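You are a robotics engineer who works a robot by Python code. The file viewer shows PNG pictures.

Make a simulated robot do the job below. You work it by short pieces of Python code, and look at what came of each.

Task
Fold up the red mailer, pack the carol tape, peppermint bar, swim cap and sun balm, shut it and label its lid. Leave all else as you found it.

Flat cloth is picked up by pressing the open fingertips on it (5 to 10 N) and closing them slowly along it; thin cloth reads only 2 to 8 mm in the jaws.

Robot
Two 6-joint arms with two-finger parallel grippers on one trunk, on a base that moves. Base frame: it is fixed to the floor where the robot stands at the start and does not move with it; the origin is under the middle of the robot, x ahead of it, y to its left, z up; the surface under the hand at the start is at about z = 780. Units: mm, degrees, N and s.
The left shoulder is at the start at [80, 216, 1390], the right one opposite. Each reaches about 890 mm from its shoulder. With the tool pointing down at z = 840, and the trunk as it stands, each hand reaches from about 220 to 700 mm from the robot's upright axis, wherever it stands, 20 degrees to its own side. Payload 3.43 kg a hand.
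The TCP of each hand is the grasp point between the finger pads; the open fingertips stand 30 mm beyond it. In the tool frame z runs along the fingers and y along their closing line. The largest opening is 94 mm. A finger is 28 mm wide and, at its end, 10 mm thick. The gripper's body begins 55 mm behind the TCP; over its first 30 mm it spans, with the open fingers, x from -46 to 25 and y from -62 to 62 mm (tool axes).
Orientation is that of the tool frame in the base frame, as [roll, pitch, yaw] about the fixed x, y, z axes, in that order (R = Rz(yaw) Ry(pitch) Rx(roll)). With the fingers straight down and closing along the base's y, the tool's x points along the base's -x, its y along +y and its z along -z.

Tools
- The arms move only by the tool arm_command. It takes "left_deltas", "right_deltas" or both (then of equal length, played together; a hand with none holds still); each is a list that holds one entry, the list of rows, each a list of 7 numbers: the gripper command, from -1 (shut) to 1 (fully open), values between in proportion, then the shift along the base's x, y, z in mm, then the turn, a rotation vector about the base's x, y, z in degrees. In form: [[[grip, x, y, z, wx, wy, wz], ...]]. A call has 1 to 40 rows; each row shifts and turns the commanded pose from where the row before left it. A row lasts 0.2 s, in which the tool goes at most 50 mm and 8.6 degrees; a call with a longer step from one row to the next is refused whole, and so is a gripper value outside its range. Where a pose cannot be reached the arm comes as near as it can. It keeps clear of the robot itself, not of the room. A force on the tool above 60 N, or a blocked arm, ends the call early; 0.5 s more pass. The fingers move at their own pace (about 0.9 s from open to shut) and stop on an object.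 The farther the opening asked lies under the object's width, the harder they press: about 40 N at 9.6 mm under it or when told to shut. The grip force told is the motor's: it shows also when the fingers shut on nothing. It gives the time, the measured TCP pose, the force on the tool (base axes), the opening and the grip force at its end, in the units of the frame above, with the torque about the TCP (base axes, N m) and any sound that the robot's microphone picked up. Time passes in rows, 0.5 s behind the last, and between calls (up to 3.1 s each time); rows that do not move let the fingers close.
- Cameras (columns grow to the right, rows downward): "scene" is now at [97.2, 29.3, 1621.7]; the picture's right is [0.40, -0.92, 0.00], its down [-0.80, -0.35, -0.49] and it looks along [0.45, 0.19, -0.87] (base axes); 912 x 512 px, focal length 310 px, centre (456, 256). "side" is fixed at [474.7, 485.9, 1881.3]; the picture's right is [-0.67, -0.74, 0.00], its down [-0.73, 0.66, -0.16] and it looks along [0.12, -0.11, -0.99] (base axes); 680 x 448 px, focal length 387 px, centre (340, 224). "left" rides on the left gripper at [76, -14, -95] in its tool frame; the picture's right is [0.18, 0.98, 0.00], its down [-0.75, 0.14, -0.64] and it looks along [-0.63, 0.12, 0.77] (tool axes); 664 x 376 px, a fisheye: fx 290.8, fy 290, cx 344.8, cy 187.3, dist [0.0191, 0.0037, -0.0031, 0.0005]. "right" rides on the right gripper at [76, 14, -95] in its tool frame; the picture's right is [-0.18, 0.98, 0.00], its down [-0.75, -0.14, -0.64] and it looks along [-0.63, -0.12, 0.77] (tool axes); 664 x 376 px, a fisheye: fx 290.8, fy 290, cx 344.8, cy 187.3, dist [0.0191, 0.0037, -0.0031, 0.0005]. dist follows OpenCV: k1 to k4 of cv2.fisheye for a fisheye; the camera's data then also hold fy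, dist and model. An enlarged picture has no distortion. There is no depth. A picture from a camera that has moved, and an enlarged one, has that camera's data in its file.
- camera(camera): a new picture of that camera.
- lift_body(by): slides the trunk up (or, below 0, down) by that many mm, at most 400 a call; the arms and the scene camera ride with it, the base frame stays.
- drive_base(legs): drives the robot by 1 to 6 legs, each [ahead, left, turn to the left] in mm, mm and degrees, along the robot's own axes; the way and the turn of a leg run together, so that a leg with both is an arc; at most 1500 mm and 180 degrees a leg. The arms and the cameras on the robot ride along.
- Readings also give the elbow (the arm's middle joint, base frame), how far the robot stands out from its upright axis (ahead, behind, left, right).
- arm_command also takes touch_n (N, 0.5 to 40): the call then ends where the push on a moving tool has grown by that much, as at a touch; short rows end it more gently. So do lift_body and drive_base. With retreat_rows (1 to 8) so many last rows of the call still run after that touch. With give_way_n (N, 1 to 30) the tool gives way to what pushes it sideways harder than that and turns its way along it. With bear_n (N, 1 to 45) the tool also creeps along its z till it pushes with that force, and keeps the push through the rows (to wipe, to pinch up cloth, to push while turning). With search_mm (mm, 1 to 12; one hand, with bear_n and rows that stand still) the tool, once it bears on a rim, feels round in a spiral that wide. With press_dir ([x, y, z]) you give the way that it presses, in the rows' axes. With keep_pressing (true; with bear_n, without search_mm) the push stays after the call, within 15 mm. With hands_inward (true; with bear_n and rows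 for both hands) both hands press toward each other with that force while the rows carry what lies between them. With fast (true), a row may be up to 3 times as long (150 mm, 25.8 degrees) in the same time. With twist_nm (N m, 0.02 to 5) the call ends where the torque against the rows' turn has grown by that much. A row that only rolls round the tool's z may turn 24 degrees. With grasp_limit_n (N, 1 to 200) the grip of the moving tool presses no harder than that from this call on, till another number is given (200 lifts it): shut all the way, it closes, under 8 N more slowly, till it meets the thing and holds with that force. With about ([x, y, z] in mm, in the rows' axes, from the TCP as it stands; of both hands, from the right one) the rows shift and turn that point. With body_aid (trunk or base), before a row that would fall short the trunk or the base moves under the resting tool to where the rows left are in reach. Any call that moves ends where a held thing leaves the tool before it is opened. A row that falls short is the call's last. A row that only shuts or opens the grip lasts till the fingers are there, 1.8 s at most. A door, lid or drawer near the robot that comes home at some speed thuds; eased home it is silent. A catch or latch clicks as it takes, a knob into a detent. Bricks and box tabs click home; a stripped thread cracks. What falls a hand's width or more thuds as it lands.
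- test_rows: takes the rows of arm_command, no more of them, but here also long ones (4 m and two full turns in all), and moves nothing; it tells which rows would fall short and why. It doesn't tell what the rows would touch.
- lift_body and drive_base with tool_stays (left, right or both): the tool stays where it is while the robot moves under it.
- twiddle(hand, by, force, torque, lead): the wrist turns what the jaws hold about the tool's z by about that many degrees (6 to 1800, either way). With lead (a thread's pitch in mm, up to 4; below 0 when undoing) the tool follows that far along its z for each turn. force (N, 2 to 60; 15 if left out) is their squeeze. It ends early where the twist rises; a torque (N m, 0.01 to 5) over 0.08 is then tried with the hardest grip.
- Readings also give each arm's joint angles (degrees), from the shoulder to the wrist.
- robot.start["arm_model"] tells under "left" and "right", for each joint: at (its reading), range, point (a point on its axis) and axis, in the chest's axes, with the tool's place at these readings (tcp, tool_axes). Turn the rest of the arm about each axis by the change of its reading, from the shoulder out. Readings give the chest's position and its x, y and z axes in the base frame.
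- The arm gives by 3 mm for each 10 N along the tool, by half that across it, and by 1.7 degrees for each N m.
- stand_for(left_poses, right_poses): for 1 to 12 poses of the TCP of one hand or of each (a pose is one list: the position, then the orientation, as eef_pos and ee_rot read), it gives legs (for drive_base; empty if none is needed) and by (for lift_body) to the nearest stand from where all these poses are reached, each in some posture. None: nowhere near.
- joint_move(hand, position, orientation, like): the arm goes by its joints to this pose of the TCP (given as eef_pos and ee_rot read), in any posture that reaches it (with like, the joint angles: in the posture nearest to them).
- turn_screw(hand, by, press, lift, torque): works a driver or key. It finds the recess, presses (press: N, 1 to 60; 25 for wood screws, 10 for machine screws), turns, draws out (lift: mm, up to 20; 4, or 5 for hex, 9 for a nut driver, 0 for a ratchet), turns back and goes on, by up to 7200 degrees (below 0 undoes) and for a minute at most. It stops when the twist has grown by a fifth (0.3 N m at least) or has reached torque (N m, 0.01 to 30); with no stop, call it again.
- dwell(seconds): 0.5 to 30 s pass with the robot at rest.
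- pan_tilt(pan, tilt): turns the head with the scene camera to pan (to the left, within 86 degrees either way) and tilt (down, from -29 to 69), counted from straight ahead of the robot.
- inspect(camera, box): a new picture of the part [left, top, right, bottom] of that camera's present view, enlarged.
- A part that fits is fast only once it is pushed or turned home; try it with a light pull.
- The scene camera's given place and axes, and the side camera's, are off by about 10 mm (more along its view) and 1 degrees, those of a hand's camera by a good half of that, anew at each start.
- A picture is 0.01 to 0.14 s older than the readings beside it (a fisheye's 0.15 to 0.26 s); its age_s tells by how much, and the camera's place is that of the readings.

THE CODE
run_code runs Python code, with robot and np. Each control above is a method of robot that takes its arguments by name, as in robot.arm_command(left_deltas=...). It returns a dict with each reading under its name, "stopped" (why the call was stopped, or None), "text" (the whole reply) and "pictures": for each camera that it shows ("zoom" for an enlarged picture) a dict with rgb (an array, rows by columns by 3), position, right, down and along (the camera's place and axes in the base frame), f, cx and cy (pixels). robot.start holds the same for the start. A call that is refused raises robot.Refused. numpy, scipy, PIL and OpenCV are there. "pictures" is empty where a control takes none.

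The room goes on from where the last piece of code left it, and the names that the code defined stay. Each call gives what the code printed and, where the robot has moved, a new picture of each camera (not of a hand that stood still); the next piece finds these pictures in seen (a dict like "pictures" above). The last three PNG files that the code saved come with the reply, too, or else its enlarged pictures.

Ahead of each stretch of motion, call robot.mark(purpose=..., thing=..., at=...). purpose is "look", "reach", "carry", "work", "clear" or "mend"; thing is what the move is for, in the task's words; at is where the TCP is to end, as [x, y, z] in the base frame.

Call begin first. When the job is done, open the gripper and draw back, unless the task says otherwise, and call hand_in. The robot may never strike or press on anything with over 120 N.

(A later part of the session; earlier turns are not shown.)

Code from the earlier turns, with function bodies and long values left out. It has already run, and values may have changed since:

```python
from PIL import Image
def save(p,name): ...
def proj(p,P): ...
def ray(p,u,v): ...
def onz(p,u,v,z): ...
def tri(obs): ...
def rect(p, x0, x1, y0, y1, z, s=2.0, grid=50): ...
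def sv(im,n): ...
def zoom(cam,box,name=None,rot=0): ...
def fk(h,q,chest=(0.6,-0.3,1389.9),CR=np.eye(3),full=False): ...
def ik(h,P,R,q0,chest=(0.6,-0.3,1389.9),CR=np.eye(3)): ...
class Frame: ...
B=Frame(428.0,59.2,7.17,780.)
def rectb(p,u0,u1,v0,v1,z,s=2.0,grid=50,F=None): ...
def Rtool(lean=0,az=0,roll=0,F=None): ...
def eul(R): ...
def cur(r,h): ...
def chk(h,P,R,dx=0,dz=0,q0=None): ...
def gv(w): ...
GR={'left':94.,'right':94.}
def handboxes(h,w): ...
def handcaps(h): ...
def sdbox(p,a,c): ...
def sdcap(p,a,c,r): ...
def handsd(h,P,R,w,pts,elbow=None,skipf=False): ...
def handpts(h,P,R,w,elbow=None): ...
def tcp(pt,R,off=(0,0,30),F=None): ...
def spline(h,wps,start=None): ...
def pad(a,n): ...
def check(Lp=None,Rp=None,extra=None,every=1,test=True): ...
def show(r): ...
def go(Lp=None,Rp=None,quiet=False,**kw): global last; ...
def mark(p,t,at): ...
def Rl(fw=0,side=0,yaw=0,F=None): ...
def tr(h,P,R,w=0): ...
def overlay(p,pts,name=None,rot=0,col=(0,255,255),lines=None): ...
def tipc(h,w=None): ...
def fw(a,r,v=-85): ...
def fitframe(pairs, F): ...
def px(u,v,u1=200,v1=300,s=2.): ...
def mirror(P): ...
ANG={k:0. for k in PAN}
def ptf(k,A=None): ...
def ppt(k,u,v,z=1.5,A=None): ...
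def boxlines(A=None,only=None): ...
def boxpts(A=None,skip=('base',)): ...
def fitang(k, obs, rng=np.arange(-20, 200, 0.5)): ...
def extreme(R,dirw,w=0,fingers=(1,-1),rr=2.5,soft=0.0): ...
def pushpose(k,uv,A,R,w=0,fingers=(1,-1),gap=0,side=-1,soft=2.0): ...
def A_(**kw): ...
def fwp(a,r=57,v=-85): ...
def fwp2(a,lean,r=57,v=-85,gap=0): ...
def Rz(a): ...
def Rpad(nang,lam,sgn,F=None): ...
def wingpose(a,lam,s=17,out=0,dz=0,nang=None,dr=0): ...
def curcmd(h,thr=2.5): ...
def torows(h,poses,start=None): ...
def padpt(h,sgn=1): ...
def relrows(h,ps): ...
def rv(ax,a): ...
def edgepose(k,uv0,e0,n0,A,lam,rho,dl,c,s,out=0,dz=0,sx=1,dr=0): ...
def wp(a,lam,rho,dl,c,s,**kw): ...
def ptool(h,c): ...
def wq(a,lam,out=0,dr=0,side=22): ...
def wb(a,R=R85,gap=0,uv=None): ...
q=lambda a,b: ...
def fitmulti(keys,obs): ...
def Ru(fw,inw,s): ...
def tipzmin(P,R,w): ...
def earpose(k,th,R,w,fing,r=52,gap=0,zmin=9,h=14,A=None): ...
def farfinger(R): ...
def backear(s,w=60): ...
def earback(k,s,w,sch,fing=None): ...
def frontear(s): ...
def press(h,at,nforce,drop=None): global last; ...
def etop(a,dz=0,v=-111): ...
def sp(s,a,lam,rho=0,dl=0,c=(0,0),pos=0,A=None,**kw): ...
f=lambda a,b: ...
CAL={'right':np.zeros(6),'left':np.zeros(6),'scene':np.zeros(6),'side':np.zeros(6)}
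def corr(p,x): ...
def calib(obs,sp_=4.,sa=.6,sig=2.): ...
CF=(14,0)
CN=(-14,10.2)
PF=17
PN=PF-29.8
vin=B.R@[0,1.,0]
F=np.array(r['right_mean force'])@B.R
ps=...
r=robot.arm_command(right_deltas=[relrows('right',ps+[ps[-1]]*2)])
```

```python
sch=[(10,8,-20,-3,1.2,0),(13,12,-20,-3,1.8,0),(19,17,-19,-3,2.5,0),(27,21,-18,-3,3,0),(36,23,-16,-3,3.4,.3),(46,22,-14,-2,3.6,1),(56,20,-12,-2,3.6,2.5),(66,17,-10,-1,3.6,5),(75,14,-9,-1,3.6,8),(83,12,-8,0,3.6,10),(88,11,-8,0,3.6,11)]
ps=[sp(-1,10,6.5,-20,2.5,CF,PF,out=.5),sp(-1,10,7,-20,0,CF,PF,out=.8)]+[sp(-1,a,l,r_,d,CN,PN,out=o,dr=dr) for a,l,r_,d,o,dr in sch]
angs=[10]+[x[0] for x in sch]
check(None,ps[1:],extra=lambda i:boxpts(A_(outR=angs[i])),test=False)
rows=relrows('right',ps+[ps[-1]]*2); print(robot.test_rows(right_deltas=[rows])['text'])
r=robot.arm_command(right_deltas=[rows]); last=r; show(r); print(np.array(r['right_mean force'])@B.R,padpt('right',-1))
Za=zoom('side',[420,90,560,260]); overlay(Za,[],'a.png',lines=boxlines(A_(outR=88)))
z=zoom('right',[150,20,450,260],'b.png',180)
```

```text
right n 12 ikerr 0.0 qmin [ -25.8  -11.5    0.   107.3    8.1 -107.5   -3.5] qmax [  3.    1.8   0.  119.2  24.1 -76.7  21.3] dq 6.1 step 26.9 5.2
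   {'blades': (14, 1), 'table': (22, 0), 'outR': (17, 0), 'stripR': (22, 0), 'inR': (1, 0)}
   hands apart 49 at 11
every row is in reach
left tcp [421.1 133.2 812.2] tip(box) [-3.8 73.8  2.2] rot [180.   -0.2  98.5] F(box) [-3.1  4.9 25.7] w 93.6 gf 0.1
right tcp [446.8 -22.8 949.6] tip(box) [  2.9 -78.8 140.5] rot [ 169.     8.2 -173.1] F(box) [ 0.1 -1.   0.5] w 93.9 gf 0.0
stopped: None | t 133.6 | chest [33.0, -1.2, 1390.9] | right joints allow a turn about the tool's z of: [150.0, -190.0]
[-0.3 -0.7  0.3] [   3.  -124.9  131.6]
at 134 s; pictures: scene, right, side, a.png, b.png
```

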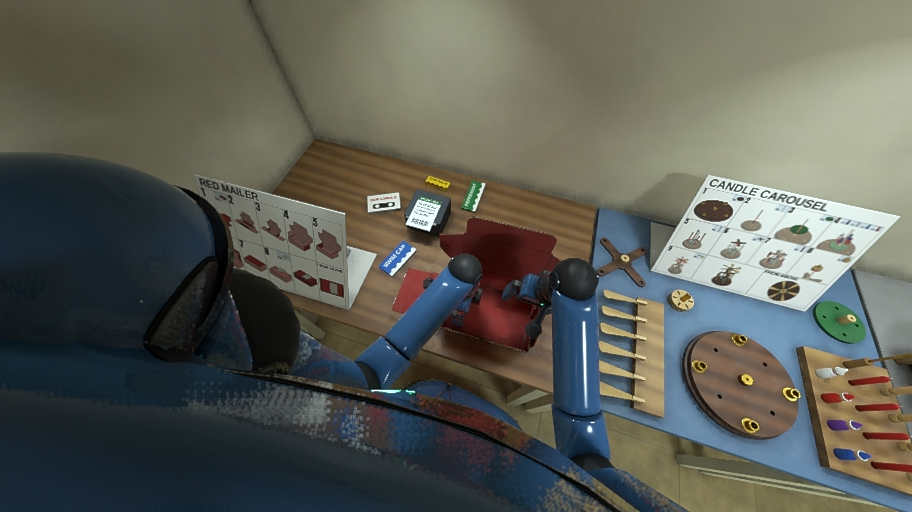

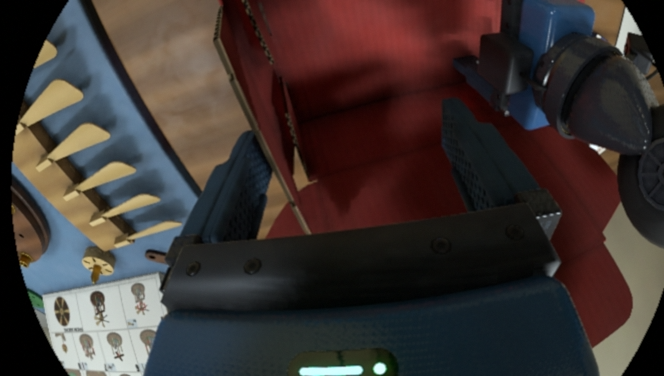

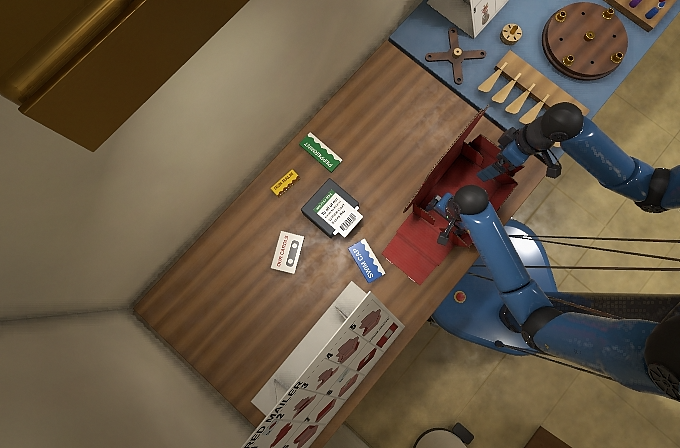

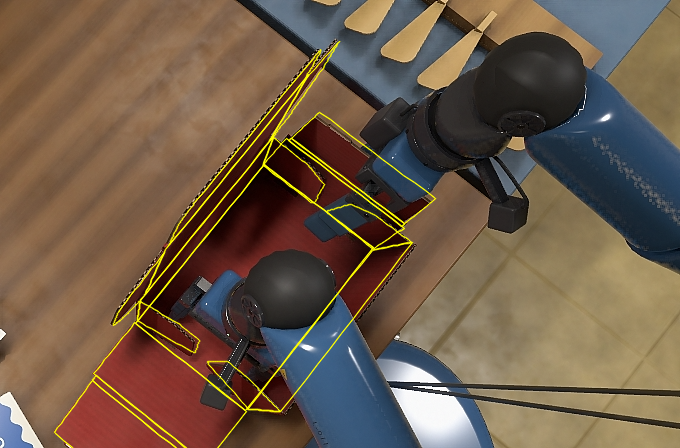

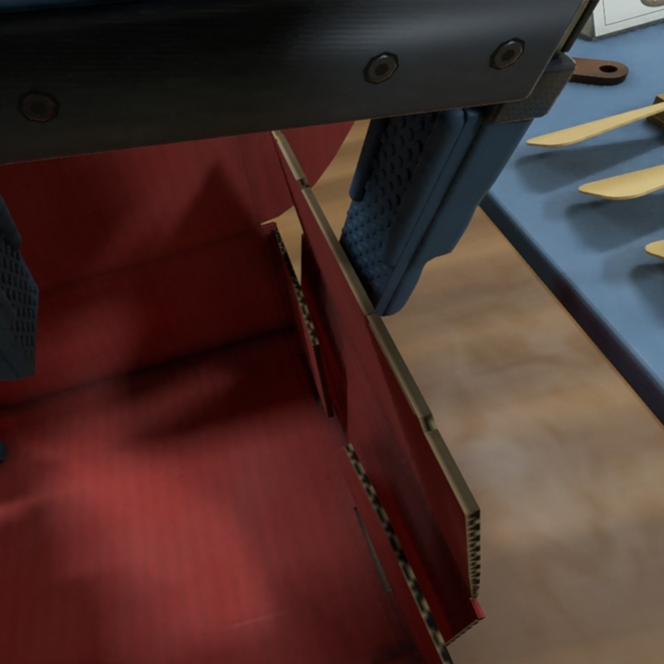

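```python
def Aroll(s,phi,outa=90):
    n_='L' if s==1 else 'R'; return A_(**{'out'+n_:outa,'strip'+n_:phi/2,'in'+n_:phi/2})
def rollpose(s,phi,lam,fw_,w,fing,r,u=0,gap=0):
    n_='L' if s==1 else 'R'; R=Rl(fw_,-s*lam,0)
    A=Aroll(s,phi); Rk,t=ptf('in'+n_,A); n=B.R@Rk@[0,0,-1.]
    P=pushpose('in'+n_,(u,s*(198+r)),A,R,w,(fing,),gap=gap,soft=1.5)
    c=B.b(P+R@[0,0,30]); P=P+B.R@[u-c[0],0,0]
    return (P,R,w)
def padv(p,f): return B.b(p[0]+p[1]@[0,f*p[2]/2,30])
def rollplan(s):
    o=s; i=-s   # outer / inner finger index
    a=[(2,11,8,94,50),(16,11,8,90,49),(32,10,8,80,48),(48,8,7,66,47),(63,6,5,52,46),(77,5,3,38,45),(89,4,1,22,44),(98,3,0,8,42),(99,2,0,5,41)]
    p1=[rollpose(s,ph,l,f_,w,o,r_) for ph,l,f_,w,r_ in a]
    b=[(92,0,5,53),(84,0,5,55),(83,0,17,55),(83,0,30,55),(83,0,43,55),(83,0,56,55),(83,0,66,55),(83,0,70,55)]
    p2=[rollpose(s,ph,l,0,w,i,r_) for ph,l,w,r_ in b]
    p3=[]; c=[(92,9,52),(104,7,49),(118,4,49),(132,2,49),(146,1,49),(158,.5,49),(168,0,49),(175,0,49)]
    for ph,gap,r_ in c:
        w=40
        for it in range(3):
            p=rollpose(s,ph,0,0,w,i,r_); w=w+((119.5+gap)-s*padv(p,o)[1])
        p3.append(rollpose(s,ph,0,0,w,i,r_))
    return p1,p2,p3,[x[0] for x in a],[x[0] for x in b],[x[0] for x in c]
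p1,p2,p3,f1,f2,f3=rollplan(-1)
for p,ph in zip(p1+p2+p3,f1+f2+f3): print(ph,'outer',padv(p,-1),'inner',padv(p,1),'w',round(p[2]))
ff=f1+f2+f3
check(None,p1+p2+p3,extra=lambda i:boxpts(Aroll(-1,ff[i])))
```

```text
2 outer [   1.2 -117.3  129.8] inner [ -1.2 -25.  147.5] w 94
16 outer [   1.2 -104.7  128.3] inner [ -1.2 -16.4 145.3] w 90
32 outer [  1.  -91.3 123.3] inner [ -1.  -12.6 137.1] w 80
48 outer [  0.6 -79.9 114.7] inner [ -0.6 -14.6 123.8] w 66
63 outer [  0.2 -71.6 104.1] inner [ -0.2 -19.9 109.5] w 52
77 outer [  0.1 -66.2  92.7] inner [ -0.1 -28.4  96. ] w 38
89 outer [  0.  -63.8  82.5] inner [ -0.  -41.8  84. ] w 22
98 outer [ -0.  -64.6  75.3] inner [ -0.  -56.6  75.8] w 8
99 outer [  0.  -65.7  74.6] inner [  0.  -60.7  74.8] w 5
92 outer [ -0.  -69.7  79.1] inner [  0.  -64.7  79.1] w 5
84 outer [  0.  -69.5  87.1] inner [  0.  -64.5  87.1] w 5
83 outer [ -0.  -81.8  88.2] inner [  0.  -64.8  88.2] w 17
83 outer [  0.  -94.8  88.2] inner [  0.  -64.8  88.2] w 30
83 outer [  -0.  -107.8   88.2] inner [ -0.  -64.8  88.2] w 43
83 outer [   0.  -120.8   88.2] inner [ -0.  -64.8  88.2] w 56
83 outer [   0.  -130.8   88.2] inner [  0.  -64.8  88.2] w 66
83 outer [  -0.  -134.8   88.2] inner [ -0.  -64.8  88.2] w 70
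92 outer [  -0.  -128.5   79.1] inner [ -0.  -65.7  79.1] w 63
104 outer [  -0.  -126.5   68.7] inner [  0.  -67.9  68.7] w 59
118 outer [  -0.  -123.5   56.5] inner [  0.  -70.   56.5] w 53
132 outer [  -0.  -121.5   45.3] inner [  0.  -75.3  45.3] w 46
146 outer [  -0.  -120.5   35.8] inner [ -0.  -83.2  35.8] w 37
158 outer [   0.  -120.    29.5] inner [  0.  -91.6  29.5] w 28
168 outer [   0.  -119.5   25.7] inner [  0.  -99.4  25.7] w 20
175 outer [  -0.  -119.5   23.9] inner [   0.  -105.3   23.9] w 14
right n 25 ikerr 0.0 qmin [ -33.3    1.8    0.    94.4    0.1 -109.2   17.7] qmax [-26.3   7.    0.  116.1   8.3 -97.9  25.7] dq 3.5 step 12.5 2.8
   {'table': (24, 24), 'feR': (4, 24), 'beR': (4, 24), 'outR': (1, 23), 'stripR': (1, 23), 'inR': (1, 9)}
   hands apart 27 at 2
    every row is in reach
at 134 s; pictures: scene, side
```

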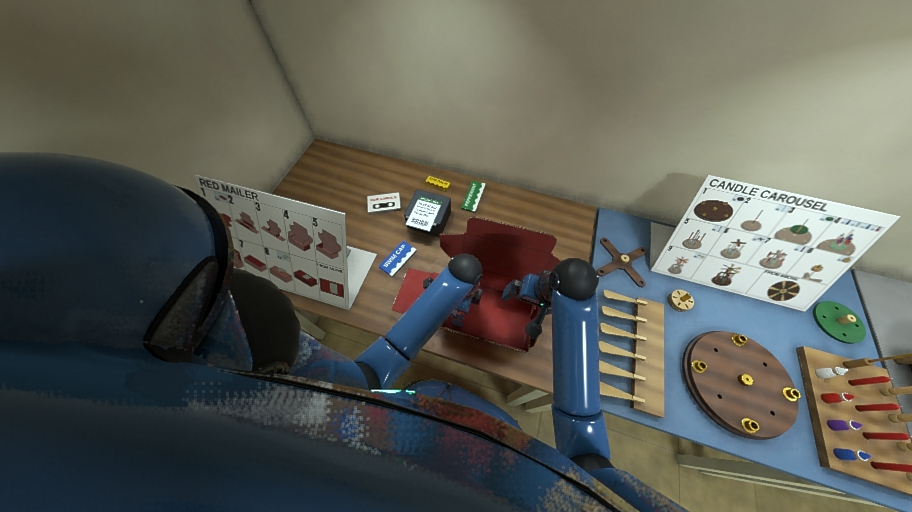

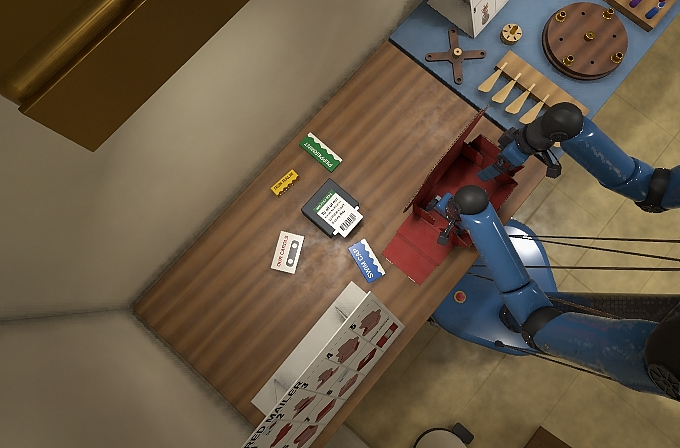

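```python
import inspect as _i
ANG['outR']=88
p=robot.camera(camera='side')['pictures']['side']; Image.fromarray(p['rgb']).resize((1360,896),Image.BICUBIC).save('a.png')
p=robot.camera(camera='scene')['pictures']['scene']; Image.fromarray(p['rgb']).save('b.png')
p=robot.camera(camera='left')['pictures']['left']; Image.fromarray(p['rgb']).save('c.png')
p1,p2,p3,f1,f2,f3=rollplan(-1)
for nm,ps,fs in (('p1',p1,f1),('p2',p2,f2),('p3',p3,f3)):
    for q,f in zip(ps,fs): print(nm,f,'tip',B.b(q[0]+q[1]@[0,0,30]).round(1),'w',round(q[2],1),'pads v',padv(q,1)[1].round(1),padv(q,-1)[1].round(1))
show(last)
```

```text
p1 2 tip [  0.  -71.1 138.6] w 94 pads v -25.0 -117.3
p1 16 tip [  0.  -60.5 136.8] w 90 pads v -16.4 -104.7
p1 32 tip [  0.  -52.  130.2] w 80 pads v -12.6 -91.3
p1 48 tip [ -0.  -47.3 119.3] w 66 pads v -14.6 -79.9
p1 63 tip [  0.  -45.8 106.8] w 52 pads v -19.9 -71.6
p1 77 tip [  0.  -47.3  94.4] w 38 pads v -28.4 -66.2
p1 89 tip [ -0.  -52.8  83.2] w 22 pads v -41.8 -63.8
p1 98 tip [ -0.  -60.6  75.5] w 8 pads v -56.6 -64.6
p1 99 tip [  0.  -63.2  74.7] w 5 pads v -60.7 -65.7
p2 92 tip [  0.  -67.2  79.1] w 5 pads v -64.7 -69.7
p2 84 tip [  0.  -67.   87.1] w 5 pads v -64.5 -69.5
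p2 83 tip [  0.  -73.3  88.2] w 17 pads v -64.8 -81.8
p2 83 tip [  0.  -79.8  88.2] w 30 pads v -64.8 -94.8
p2 83 tip [ -0.  -86.3  88.2] w 43 pads v -64.8 -107.8
p2 83 tip [ -0.  -92.8  88.2] w 56 pads v -64.8 -120.8
p2 83 tip [  0.  -97.8  88.2] w 66 pads v -64.8 -130.8
p2 83 tip [ -0.  -99.8  88.2] w 70 pads v -64.8 -134.8
p3 92 tip [ -0.  -97.1  79.1] w 62.8 pads v -65.7 -128.5
p3 104 tip [ -0.  -97.2  68.7] w 58.6 pads v -67.9 -126.5
p3 118 tip [ -0.  -96.8  56.5] w 53.5 pads v -70.0 -123.5
p3 132 tip [ -0.  -98.4  45.3] w 46.2 pads v -75.3 -121.5
p3 146 tip [  -0.  -101.8   35.8] w 37.3 pads v -83.2 -120.5
p3 158 tip [   0.  -105.8   29.5] w 28.4 pads v -91.6 -120.0
p3 168 tip [   0.  -109.5   25.7] w 20.1 pads v -99.4 -119.5
p3 175 tip [   0.  -112.4   23.9] w 14.2 pads v -105.3 -119.5
left tcp [421.1 133.2 812.2] tip(box) [-3.8 73.8  2.2] rot [180.   -0.2  98.5] F(box) [-3.1  4.9 25.7] w 93.6 gf 0.1
right tcp [446.8 -22.8 949.6] tip(box) [  2.9 -78.8 140.5] rot [ 169.     8.2 -173.1] F(box) [ 0.1 -1.   0.5] w 93.9 gf 0.0
stopped: None | t 133.6 | chest [33.0, -1.2, 1390.9] | right joints allow a turn about the tool's z of: [150.0, -190.0]
at 134 s; pictures: a.png, b.png, c.png
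```

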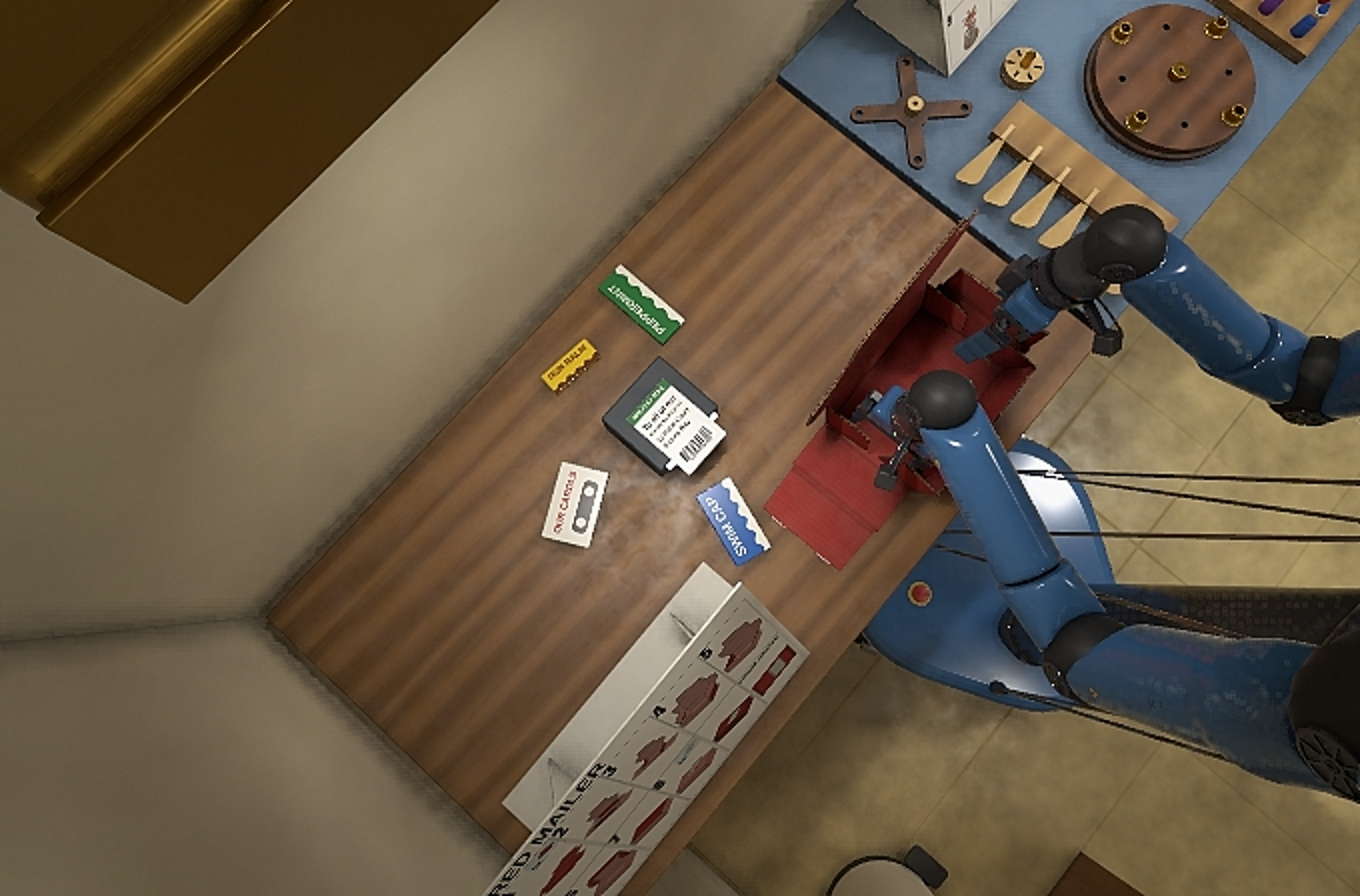

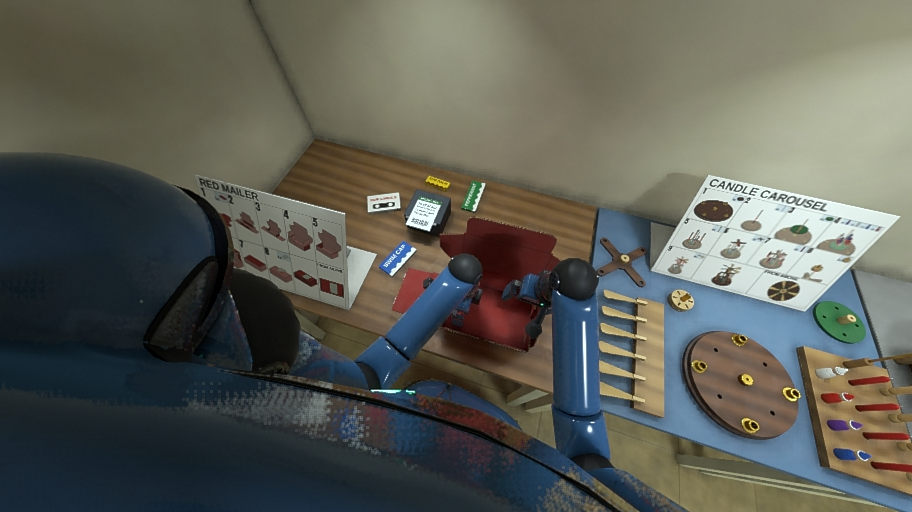

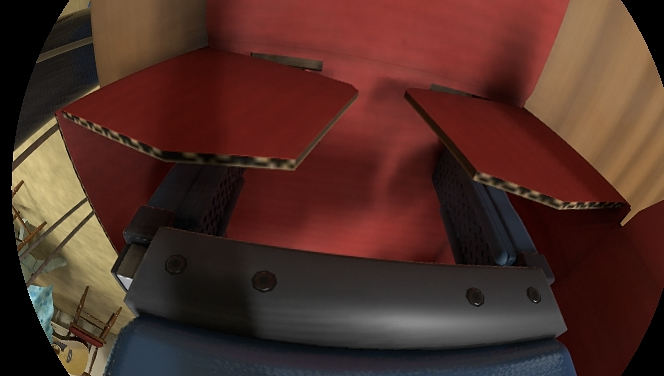

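```python
p=zoom('side',[430,90,550,200]); overlay(p,[],'a.png',lines=boxlines(ANG,['outR','inR','feR','beR','front','back']))
Image.fromarray(p['rgb']).save('b.png')
p=robot.camera(camera='right')['pictures']['right']; Image.fromarray(p['rgb']).save('c.png')
```

```text
at 134 s; pictures: a.png, b.png, c.png
```

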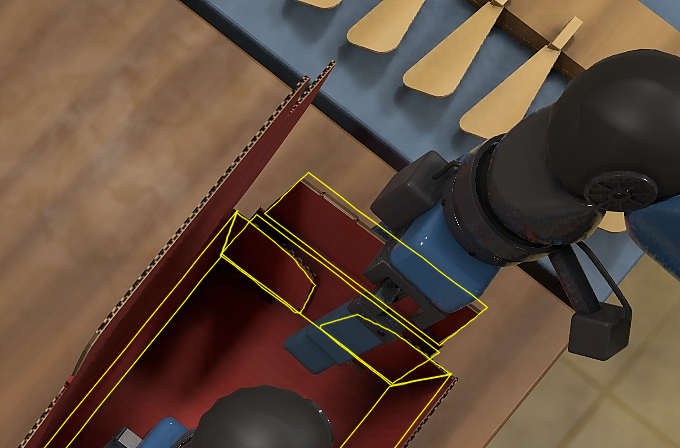

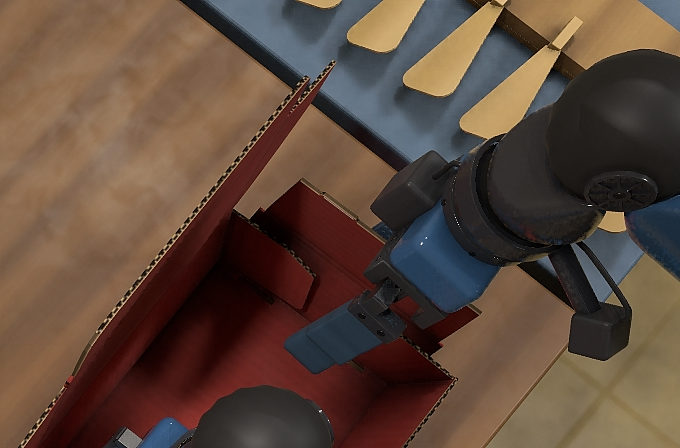

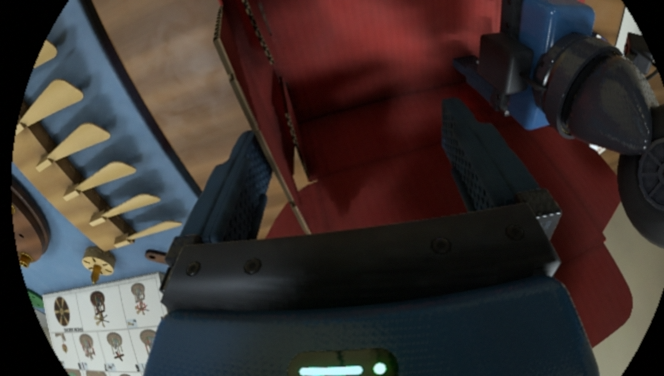

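```python
mark('work','red mailer: right inner wall',p1[-1][0])
r=go(None,p1)
p=zoom('side',[430,90,550,200]); overlay(p,[],'a.png',lines=boxlines(Aroll(-1,99),['outR','inR']))
Image.fromarray(p['rgb']).save('b.png')
```

```text
left tcp [421.  133.3 812.2] tip(box) [-3.9 73.7  2.2] rot [-180.     0.2   98.6] F(box) [-1.8  0.8 24. ] w 93.6 gf 0.0
right tcp [444.7   5.3 895.1] tip(box) [  0.6 -54.9  85.1] rot [ 177.2    0.  -171.3] F(box) [-2.2 10.6 21.2] w 4.1 gf 0.1
stopped: None | t 135.7 | chest [29.2, 1.9, 1390.6] | right joints allow a turn about the tool's z of: [60.0, -190.0]
at 136 s; pictures: scene, right, side, a.png, b.png
```

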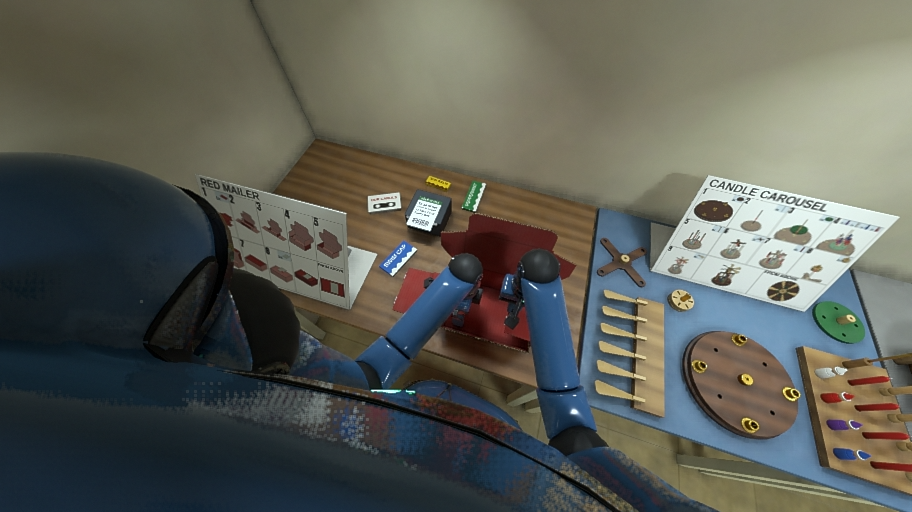

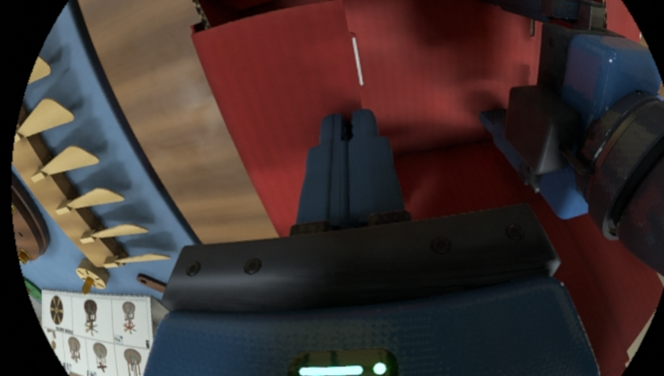

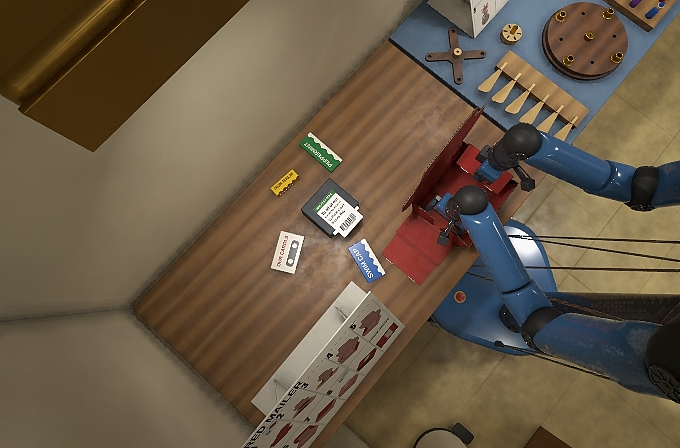

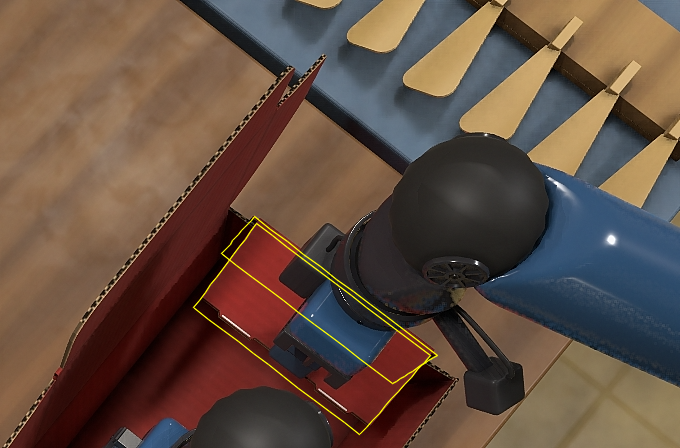

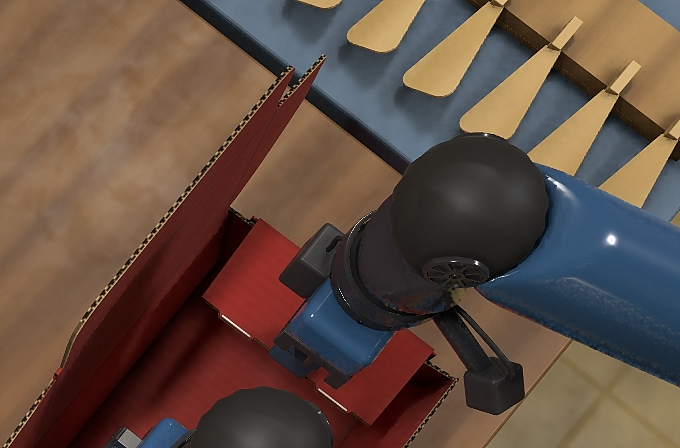

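```python
p=zoom('scene',[470,260,590,360],'a.png')
p=zoom('right',[150,0,400,140],'b.png')
p=zoom('side',[450,125,520,200],'c.png')
print(last['text'])
```

```text
t: 135.7
left_eef_pos: [421.0, 133.3, 812.2]
left_ee_rot: [-180.0, 0.2, 98.6]
left_ft_force: [-1.9, 0.5, 24.0]
left_still pressing with: 25
left_wrist_torque: [0.11, -0.03, 0.01]
left_grip_width: 93.6
left_grip_force: 0.0
left_joint angles: [-14.8, -5.7, 0.0, 100.6, 0.2, -95.0, -66.5]
left_elbow: [115.8, 215.5, 1024.1]
right_eef_pos: [444.7, 5.3, 895.1]
right_ee_rot: [177.2, 0.0, -171.3]
right_ft_force: [-3.7, 10.2, 21.2]
right_wrist_torque: [0.29, 0.12, -0.01]
right_grip_width: 4.1
right_grip_force: 0.1
right_joint angles: [-32.1, 7.1, 0.0, 100.8, 2.9, -107.0, 24.2]
right_elbow: [184.1, -171.4, 1034.9]
right joints allow a turn about the tool's z of: [60.0, -190.0]
trunk travel left (down, up): [-722.0, 118.0]
robot x, y, heading: [33.6, -0.1, -0.1]
stands out: [464.0, 361.0, 305.0, 311.0]
chest position: [29.2, 1.9, 1390.6]
chest axes: [[1.0, -0.0007, 0.0042], [0.0007, 1.0, -0.0009], [-0.0042, 0.0009, 1.0]]
head pan, tilt: [23.6, 60.9]
at 136 s; pictures: a.png, b.png, c.png
```

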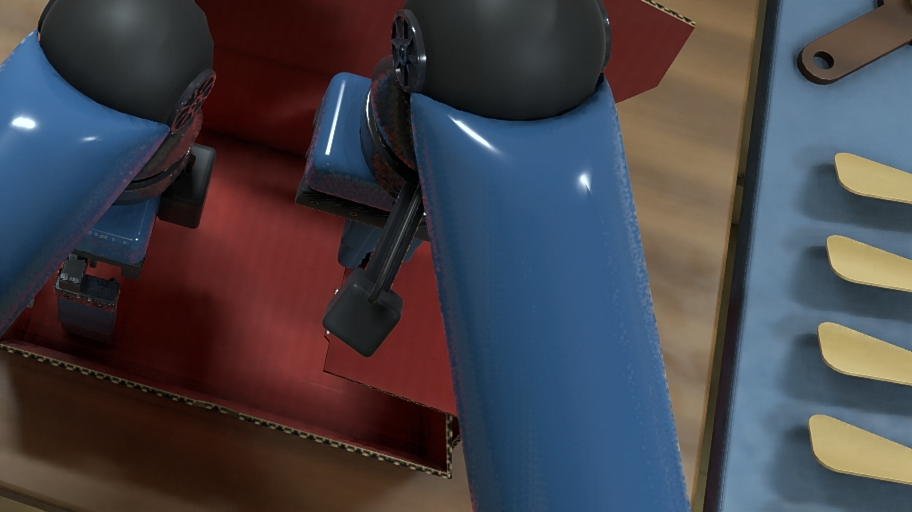

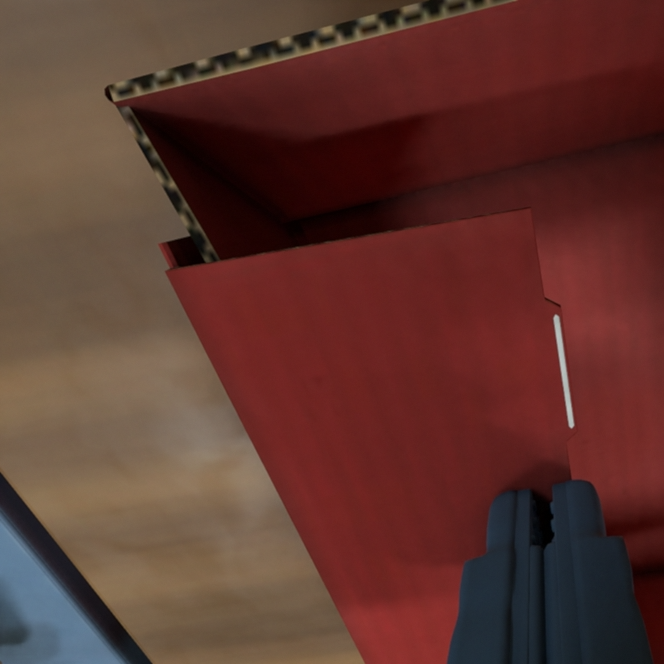

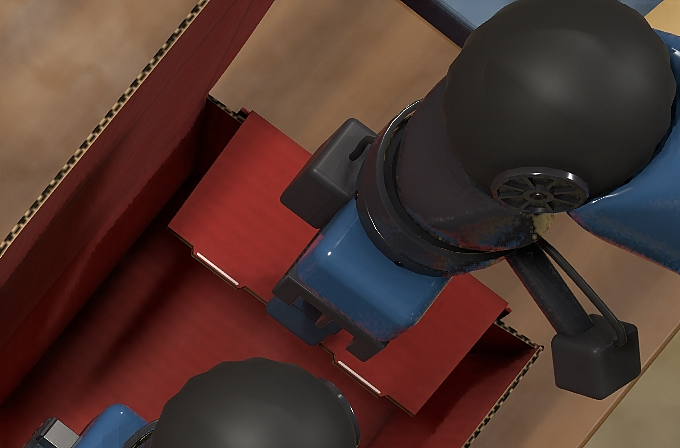

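```python
pr=corr(zoom('right',[150,0,400,140]),CAL['right']); ps=zoom('side',[450,125,520,200])
for nm,a,b in [('front wall top',(110,95),(542,347)),('outer top',(160,243),(510,308)),('in crease',(168,272),(503,317)),('in free',(530,208),(414,416)),('ear under',(212,262),(497,322))]:
    X=tri([(pr,a),(ps,b)]) if False else None
    try: X=tri(pr,a,ps,b)
    except Exception as e:
        print(e); break
    print(nm,X if not isinstance(X,tuple) else (B.b(X[0]),X[1]))
```

```text
(obs)
tri() takes 1 positional argument but 4 were given
at 136 s; pictures: 300_zoom.png, 301_zoom.png
```

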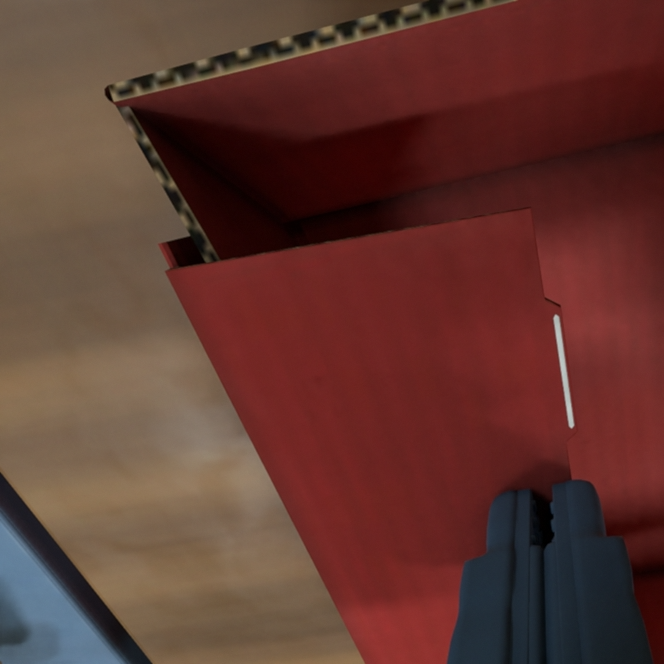

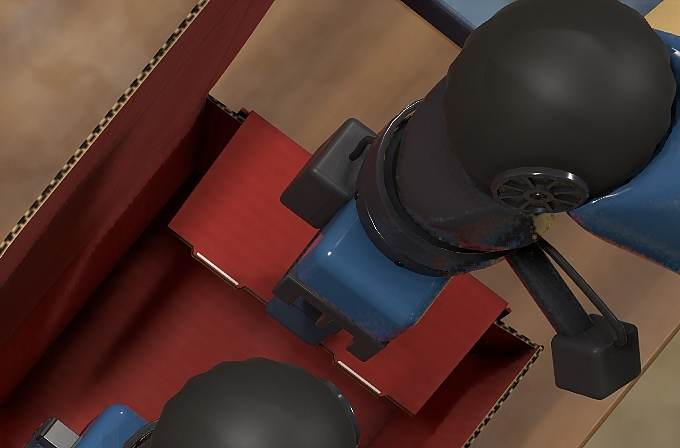

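```python
for nm,a,b in [('front wall top',(110,95),(542,347)),('outer top',(160,243),(510,308)),('in crease',(168,272),(503,317)),('in free',(530,208),(414,416)),('ear under',(212,262),(497,322)),('tab',(557,316),(379,394)),('tab2',(572,427),(338,362))]:
    X,e=tri([(pr,*a),(ps,*b)]); print(nm,B.b(X),np.round(e,1))
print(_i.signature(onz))
for nm,b,z in [('back wall top',(208,97),71),('outer top b',(243,109),74),('in crease b',(254,112),82),('in free b',(168,226),84),('in free f',(414,416),84),('in crease f',(503,317),82),('outer top f',(510,308),74),('front wall top',(542,347),70)]:
    print(nm,B.b(onz(ps,*b,780+z)))
```

```text
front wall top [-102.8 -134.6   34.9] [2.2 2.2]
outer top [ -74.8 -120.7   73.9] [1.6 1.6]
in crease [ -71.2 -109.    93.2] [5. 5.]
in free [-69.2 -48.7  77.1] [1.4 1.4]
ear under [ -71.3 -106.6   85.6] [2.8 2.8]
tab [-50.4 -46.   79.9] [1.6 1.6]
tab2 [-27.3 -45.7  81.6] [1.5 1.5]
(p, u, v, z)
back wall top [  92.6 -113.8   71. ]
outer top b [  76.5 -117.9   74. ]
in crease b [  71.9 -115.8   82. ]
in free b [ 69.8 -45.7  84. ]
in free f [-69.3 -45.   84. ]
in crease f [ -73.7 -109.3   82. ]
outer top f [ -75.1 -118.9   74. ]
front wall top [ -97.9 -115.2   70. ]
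at 136 s; pictures: none, as the robot has not moved
```

```python
ps=zoom('side',[400,160,500,260]); 
A=A_(front=74,back=77)
overlay(ps,[],'a.png',lines=boxlines(A,['feL','beL','front','back','outL']))
Image.fromarray(ps['rgb']).save('b.png')
pl=robot.camera(camera='left')['pictures']['left']
im=overlay(pl,[],None,lines=boxlines(A,['feL','beL','outL','base'])); Image.fromarray(im).resize((1328,752),Image.BICUBIC).save('c.png')
print(CAL.keys())
```

```text
dict_keys(['right', 'left', 'scene', 'side'])
at 136 s; pictures: a.png, b.png, c.png
```

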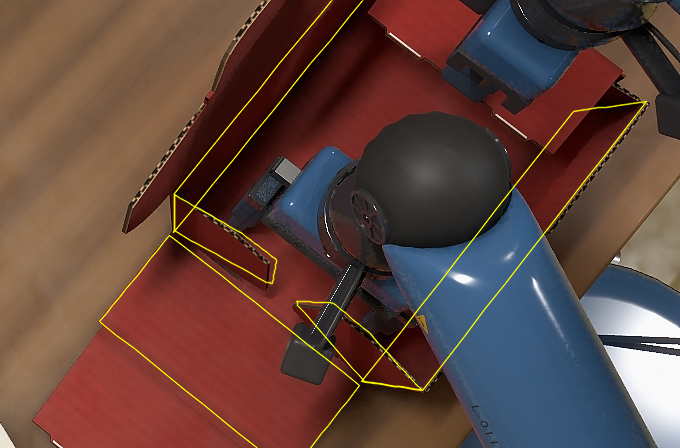

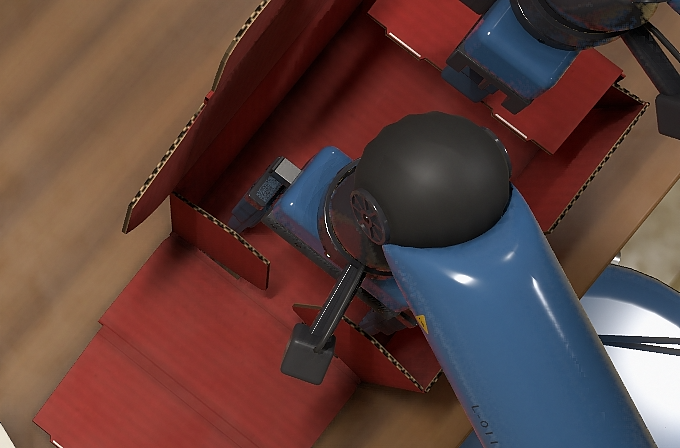

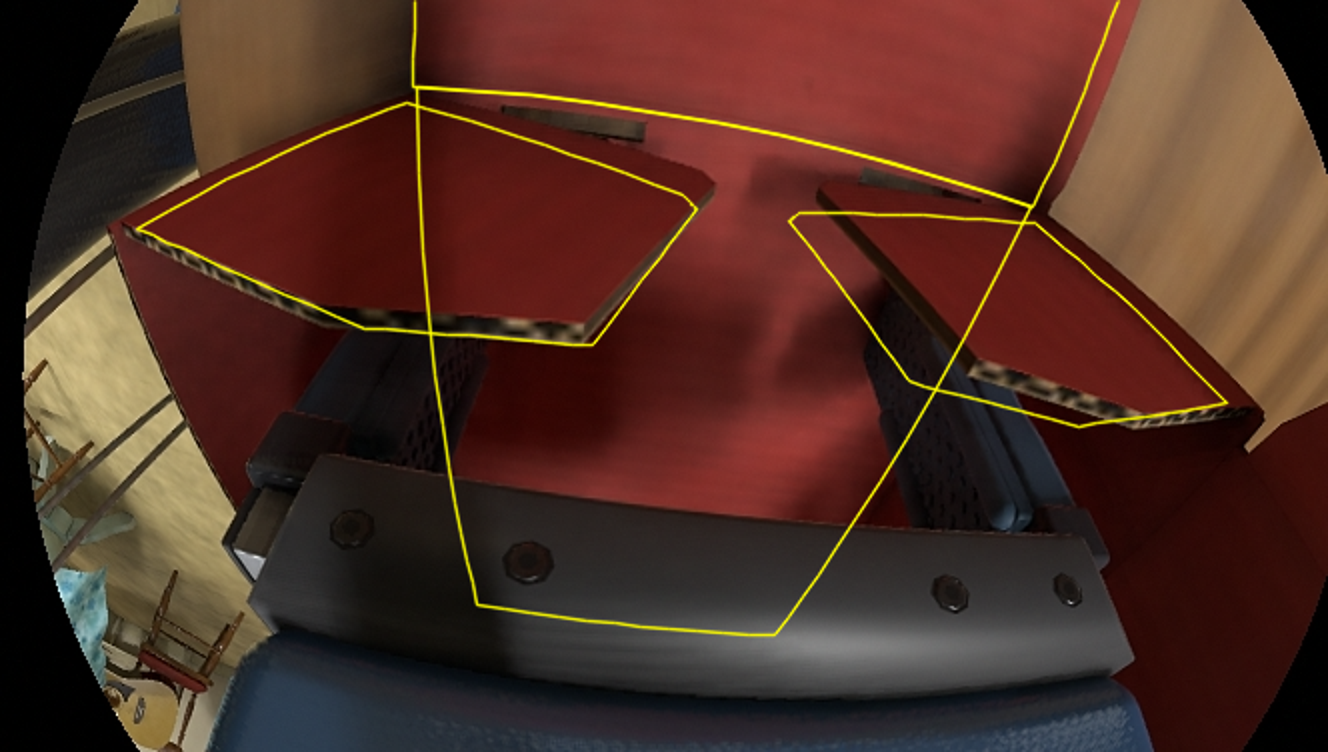

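```python
ANG.update(front=74,back=77,feL=95,beL=94)
s=-1
b=[(78,1,5,56),(75,0,10,56),(75,0,24,55),(75,0,38,55),(75,0,52,55),(75,0,64,55),(75,0,70,55)]
q2=[rollpose(s,ph,l,0,w,1,r_) for ph,l,w,r_ in b]
for q in q2: print('tip',B.b(q[0]+q[1]@[0,0,30]).round(1),'w',round(q[2],1),'pads v',padv(q,1)[1].round(1),padv(q,-1)[1].round(1))
print(np.round(torows('right',q2),1))
print(B.b(curcmd('right')[0]+curcmd('right')[1]@[0,0,30]), B.b(p1[-1][0]+p1[-1][1]@[0,0,30]))
check(None,q2)
```

```text
tip [  0.  -67.9  93.2] w 5 pads v -65.4 -70.4
tip [  0.  -71.8  96.3] w 10 pads v -66.8 -76.8
tip [ -0.  -79.8  96. ] w 24 pads v -67.8 -91.8
tip [  0.  -86.8  96. ] w 38 pads v -67.8 -105.8
tip [  0.  -93.8  96. ] w 52 pads v -67.8 -119.8
tip [  0.  -99.8  96. ] w 64 pads v -67.8 -131.8
tip [   0.  -102.8   96. ] w 70 pads v -67.8 -137.8
[[ -0.9   0.5 -10.5  16.   -1.8  -0.3  -0.2]
 [ -0.8   0.5  -3.3   3.1  -1.   -0.1   0. ]
 [ -0.5   1.2  -7.9  -0.3   0.    0.    0. ]
 [ -0.2   1.   -6.9   0.    0.    0.    0. ]
 [  0.1   1.   -6.9   0.    0.    0.    0. ]
 [  0.4   0.9  -5.9   0.    0.    0.    0. ]
 [  0.5   0.4  -3.    0.    0.    0.    0. ]]
[  1.  -56.6  77.2] [  0.  -63.2  74.7]
right n 7 ikerr 0.0 qmin [ -31.3    5.5    0.   102.3    0.2 -110.5   18.6] qmax [ -27.     7.2    0.   104.8    1.2 -109.2   23.1] dq 1.1 step 19.1 1.8
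   {}
   hands apart 40 at 0
    every row is in reach
at 136 s; pictures: scene, side
```

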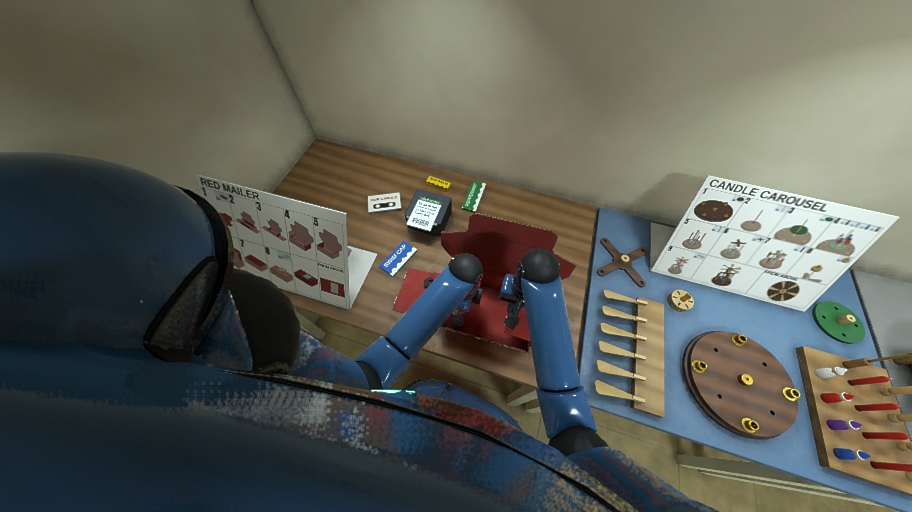

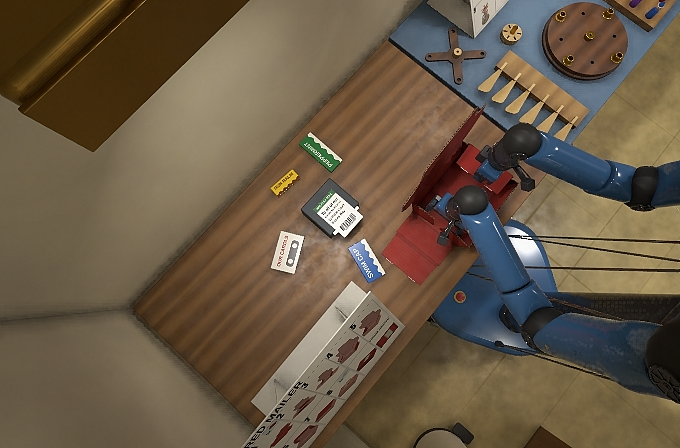

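```python
b=[(80,1,5,63),(77,0,12,62),(76,0,26,61),(76,0,40,60),(76,0,54,60),(76,0,66,60),(76,0,72,60)]
q2=[rollpose(s,ph,l,0,w,1,r_) for ph,l,w,r_ in b]
for q in q2: print('tip',B.b(q[0]+q[1]@[0,0,30]).round(1),'w',round(q[2],1),'pads v',padv(q,1)[1].round(1),padv(q,-1)[1].round(1))
def gorel(h,ps,start,**kw):
    global last
    last=robot.arm_command(**{h+'_deltas':[torows(h,ps,start=start)]},**kw); GR[h]=ps[-1][2]; show(last); return last
mark('work','red mailer: right inner wall',q2[-1][0])
gorel('right',q2,p1[-1])
print(padpt('right',1),padpt('right',-1))
p=zoom('side',[440,115,530,205],'a.png')
```

```text
tip [  0.  -60.3  92.4] w 5 pads v -57.8 -62.8
tip [  0.  -66.1  95.7] w 12 pads v -60.1 -72.1
tip [  0.  -74.5  96.5] w 26 pads v -61.5 -87.5
tip [  0.  -82.5  96.3] w 40 pads v -62.5 -102.5
tip [  0.  -89.5  96.3] w 54 pads v -62.5 -116.5
tip [ -0.  -95.5  96.3] w 66 pads v -62.5 -128.5
tip [  0.  -98.5  96.3] w 72 pads v -62.5 -134.5
left tcp [421.1 133.2 812.2] tip(box) [-3.9 73.7  2.2] rot [-179.9    0.    98.6] F(box) [-3.5  3.4 25.8] w 93.6 gf 0.1
right tcp [448.8 -36.4 908.9] tip(box) [ -1.3 -98.2  98.9] rot [-180.     0.2 -171.3] F(box) [0.2 0.6 1.1] w 72.0 gf 0.7
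stopped: None | t 137.7 | chest [32.2, -0.8, 1389.9] | right joints allow a turn about the tool's z of: [150.0, -190.0]
[ -1.5 -62.2  98.9] [  -1.2 -134.2   98.9]
at 138 s; pictures: scene, right, side, a.png
```

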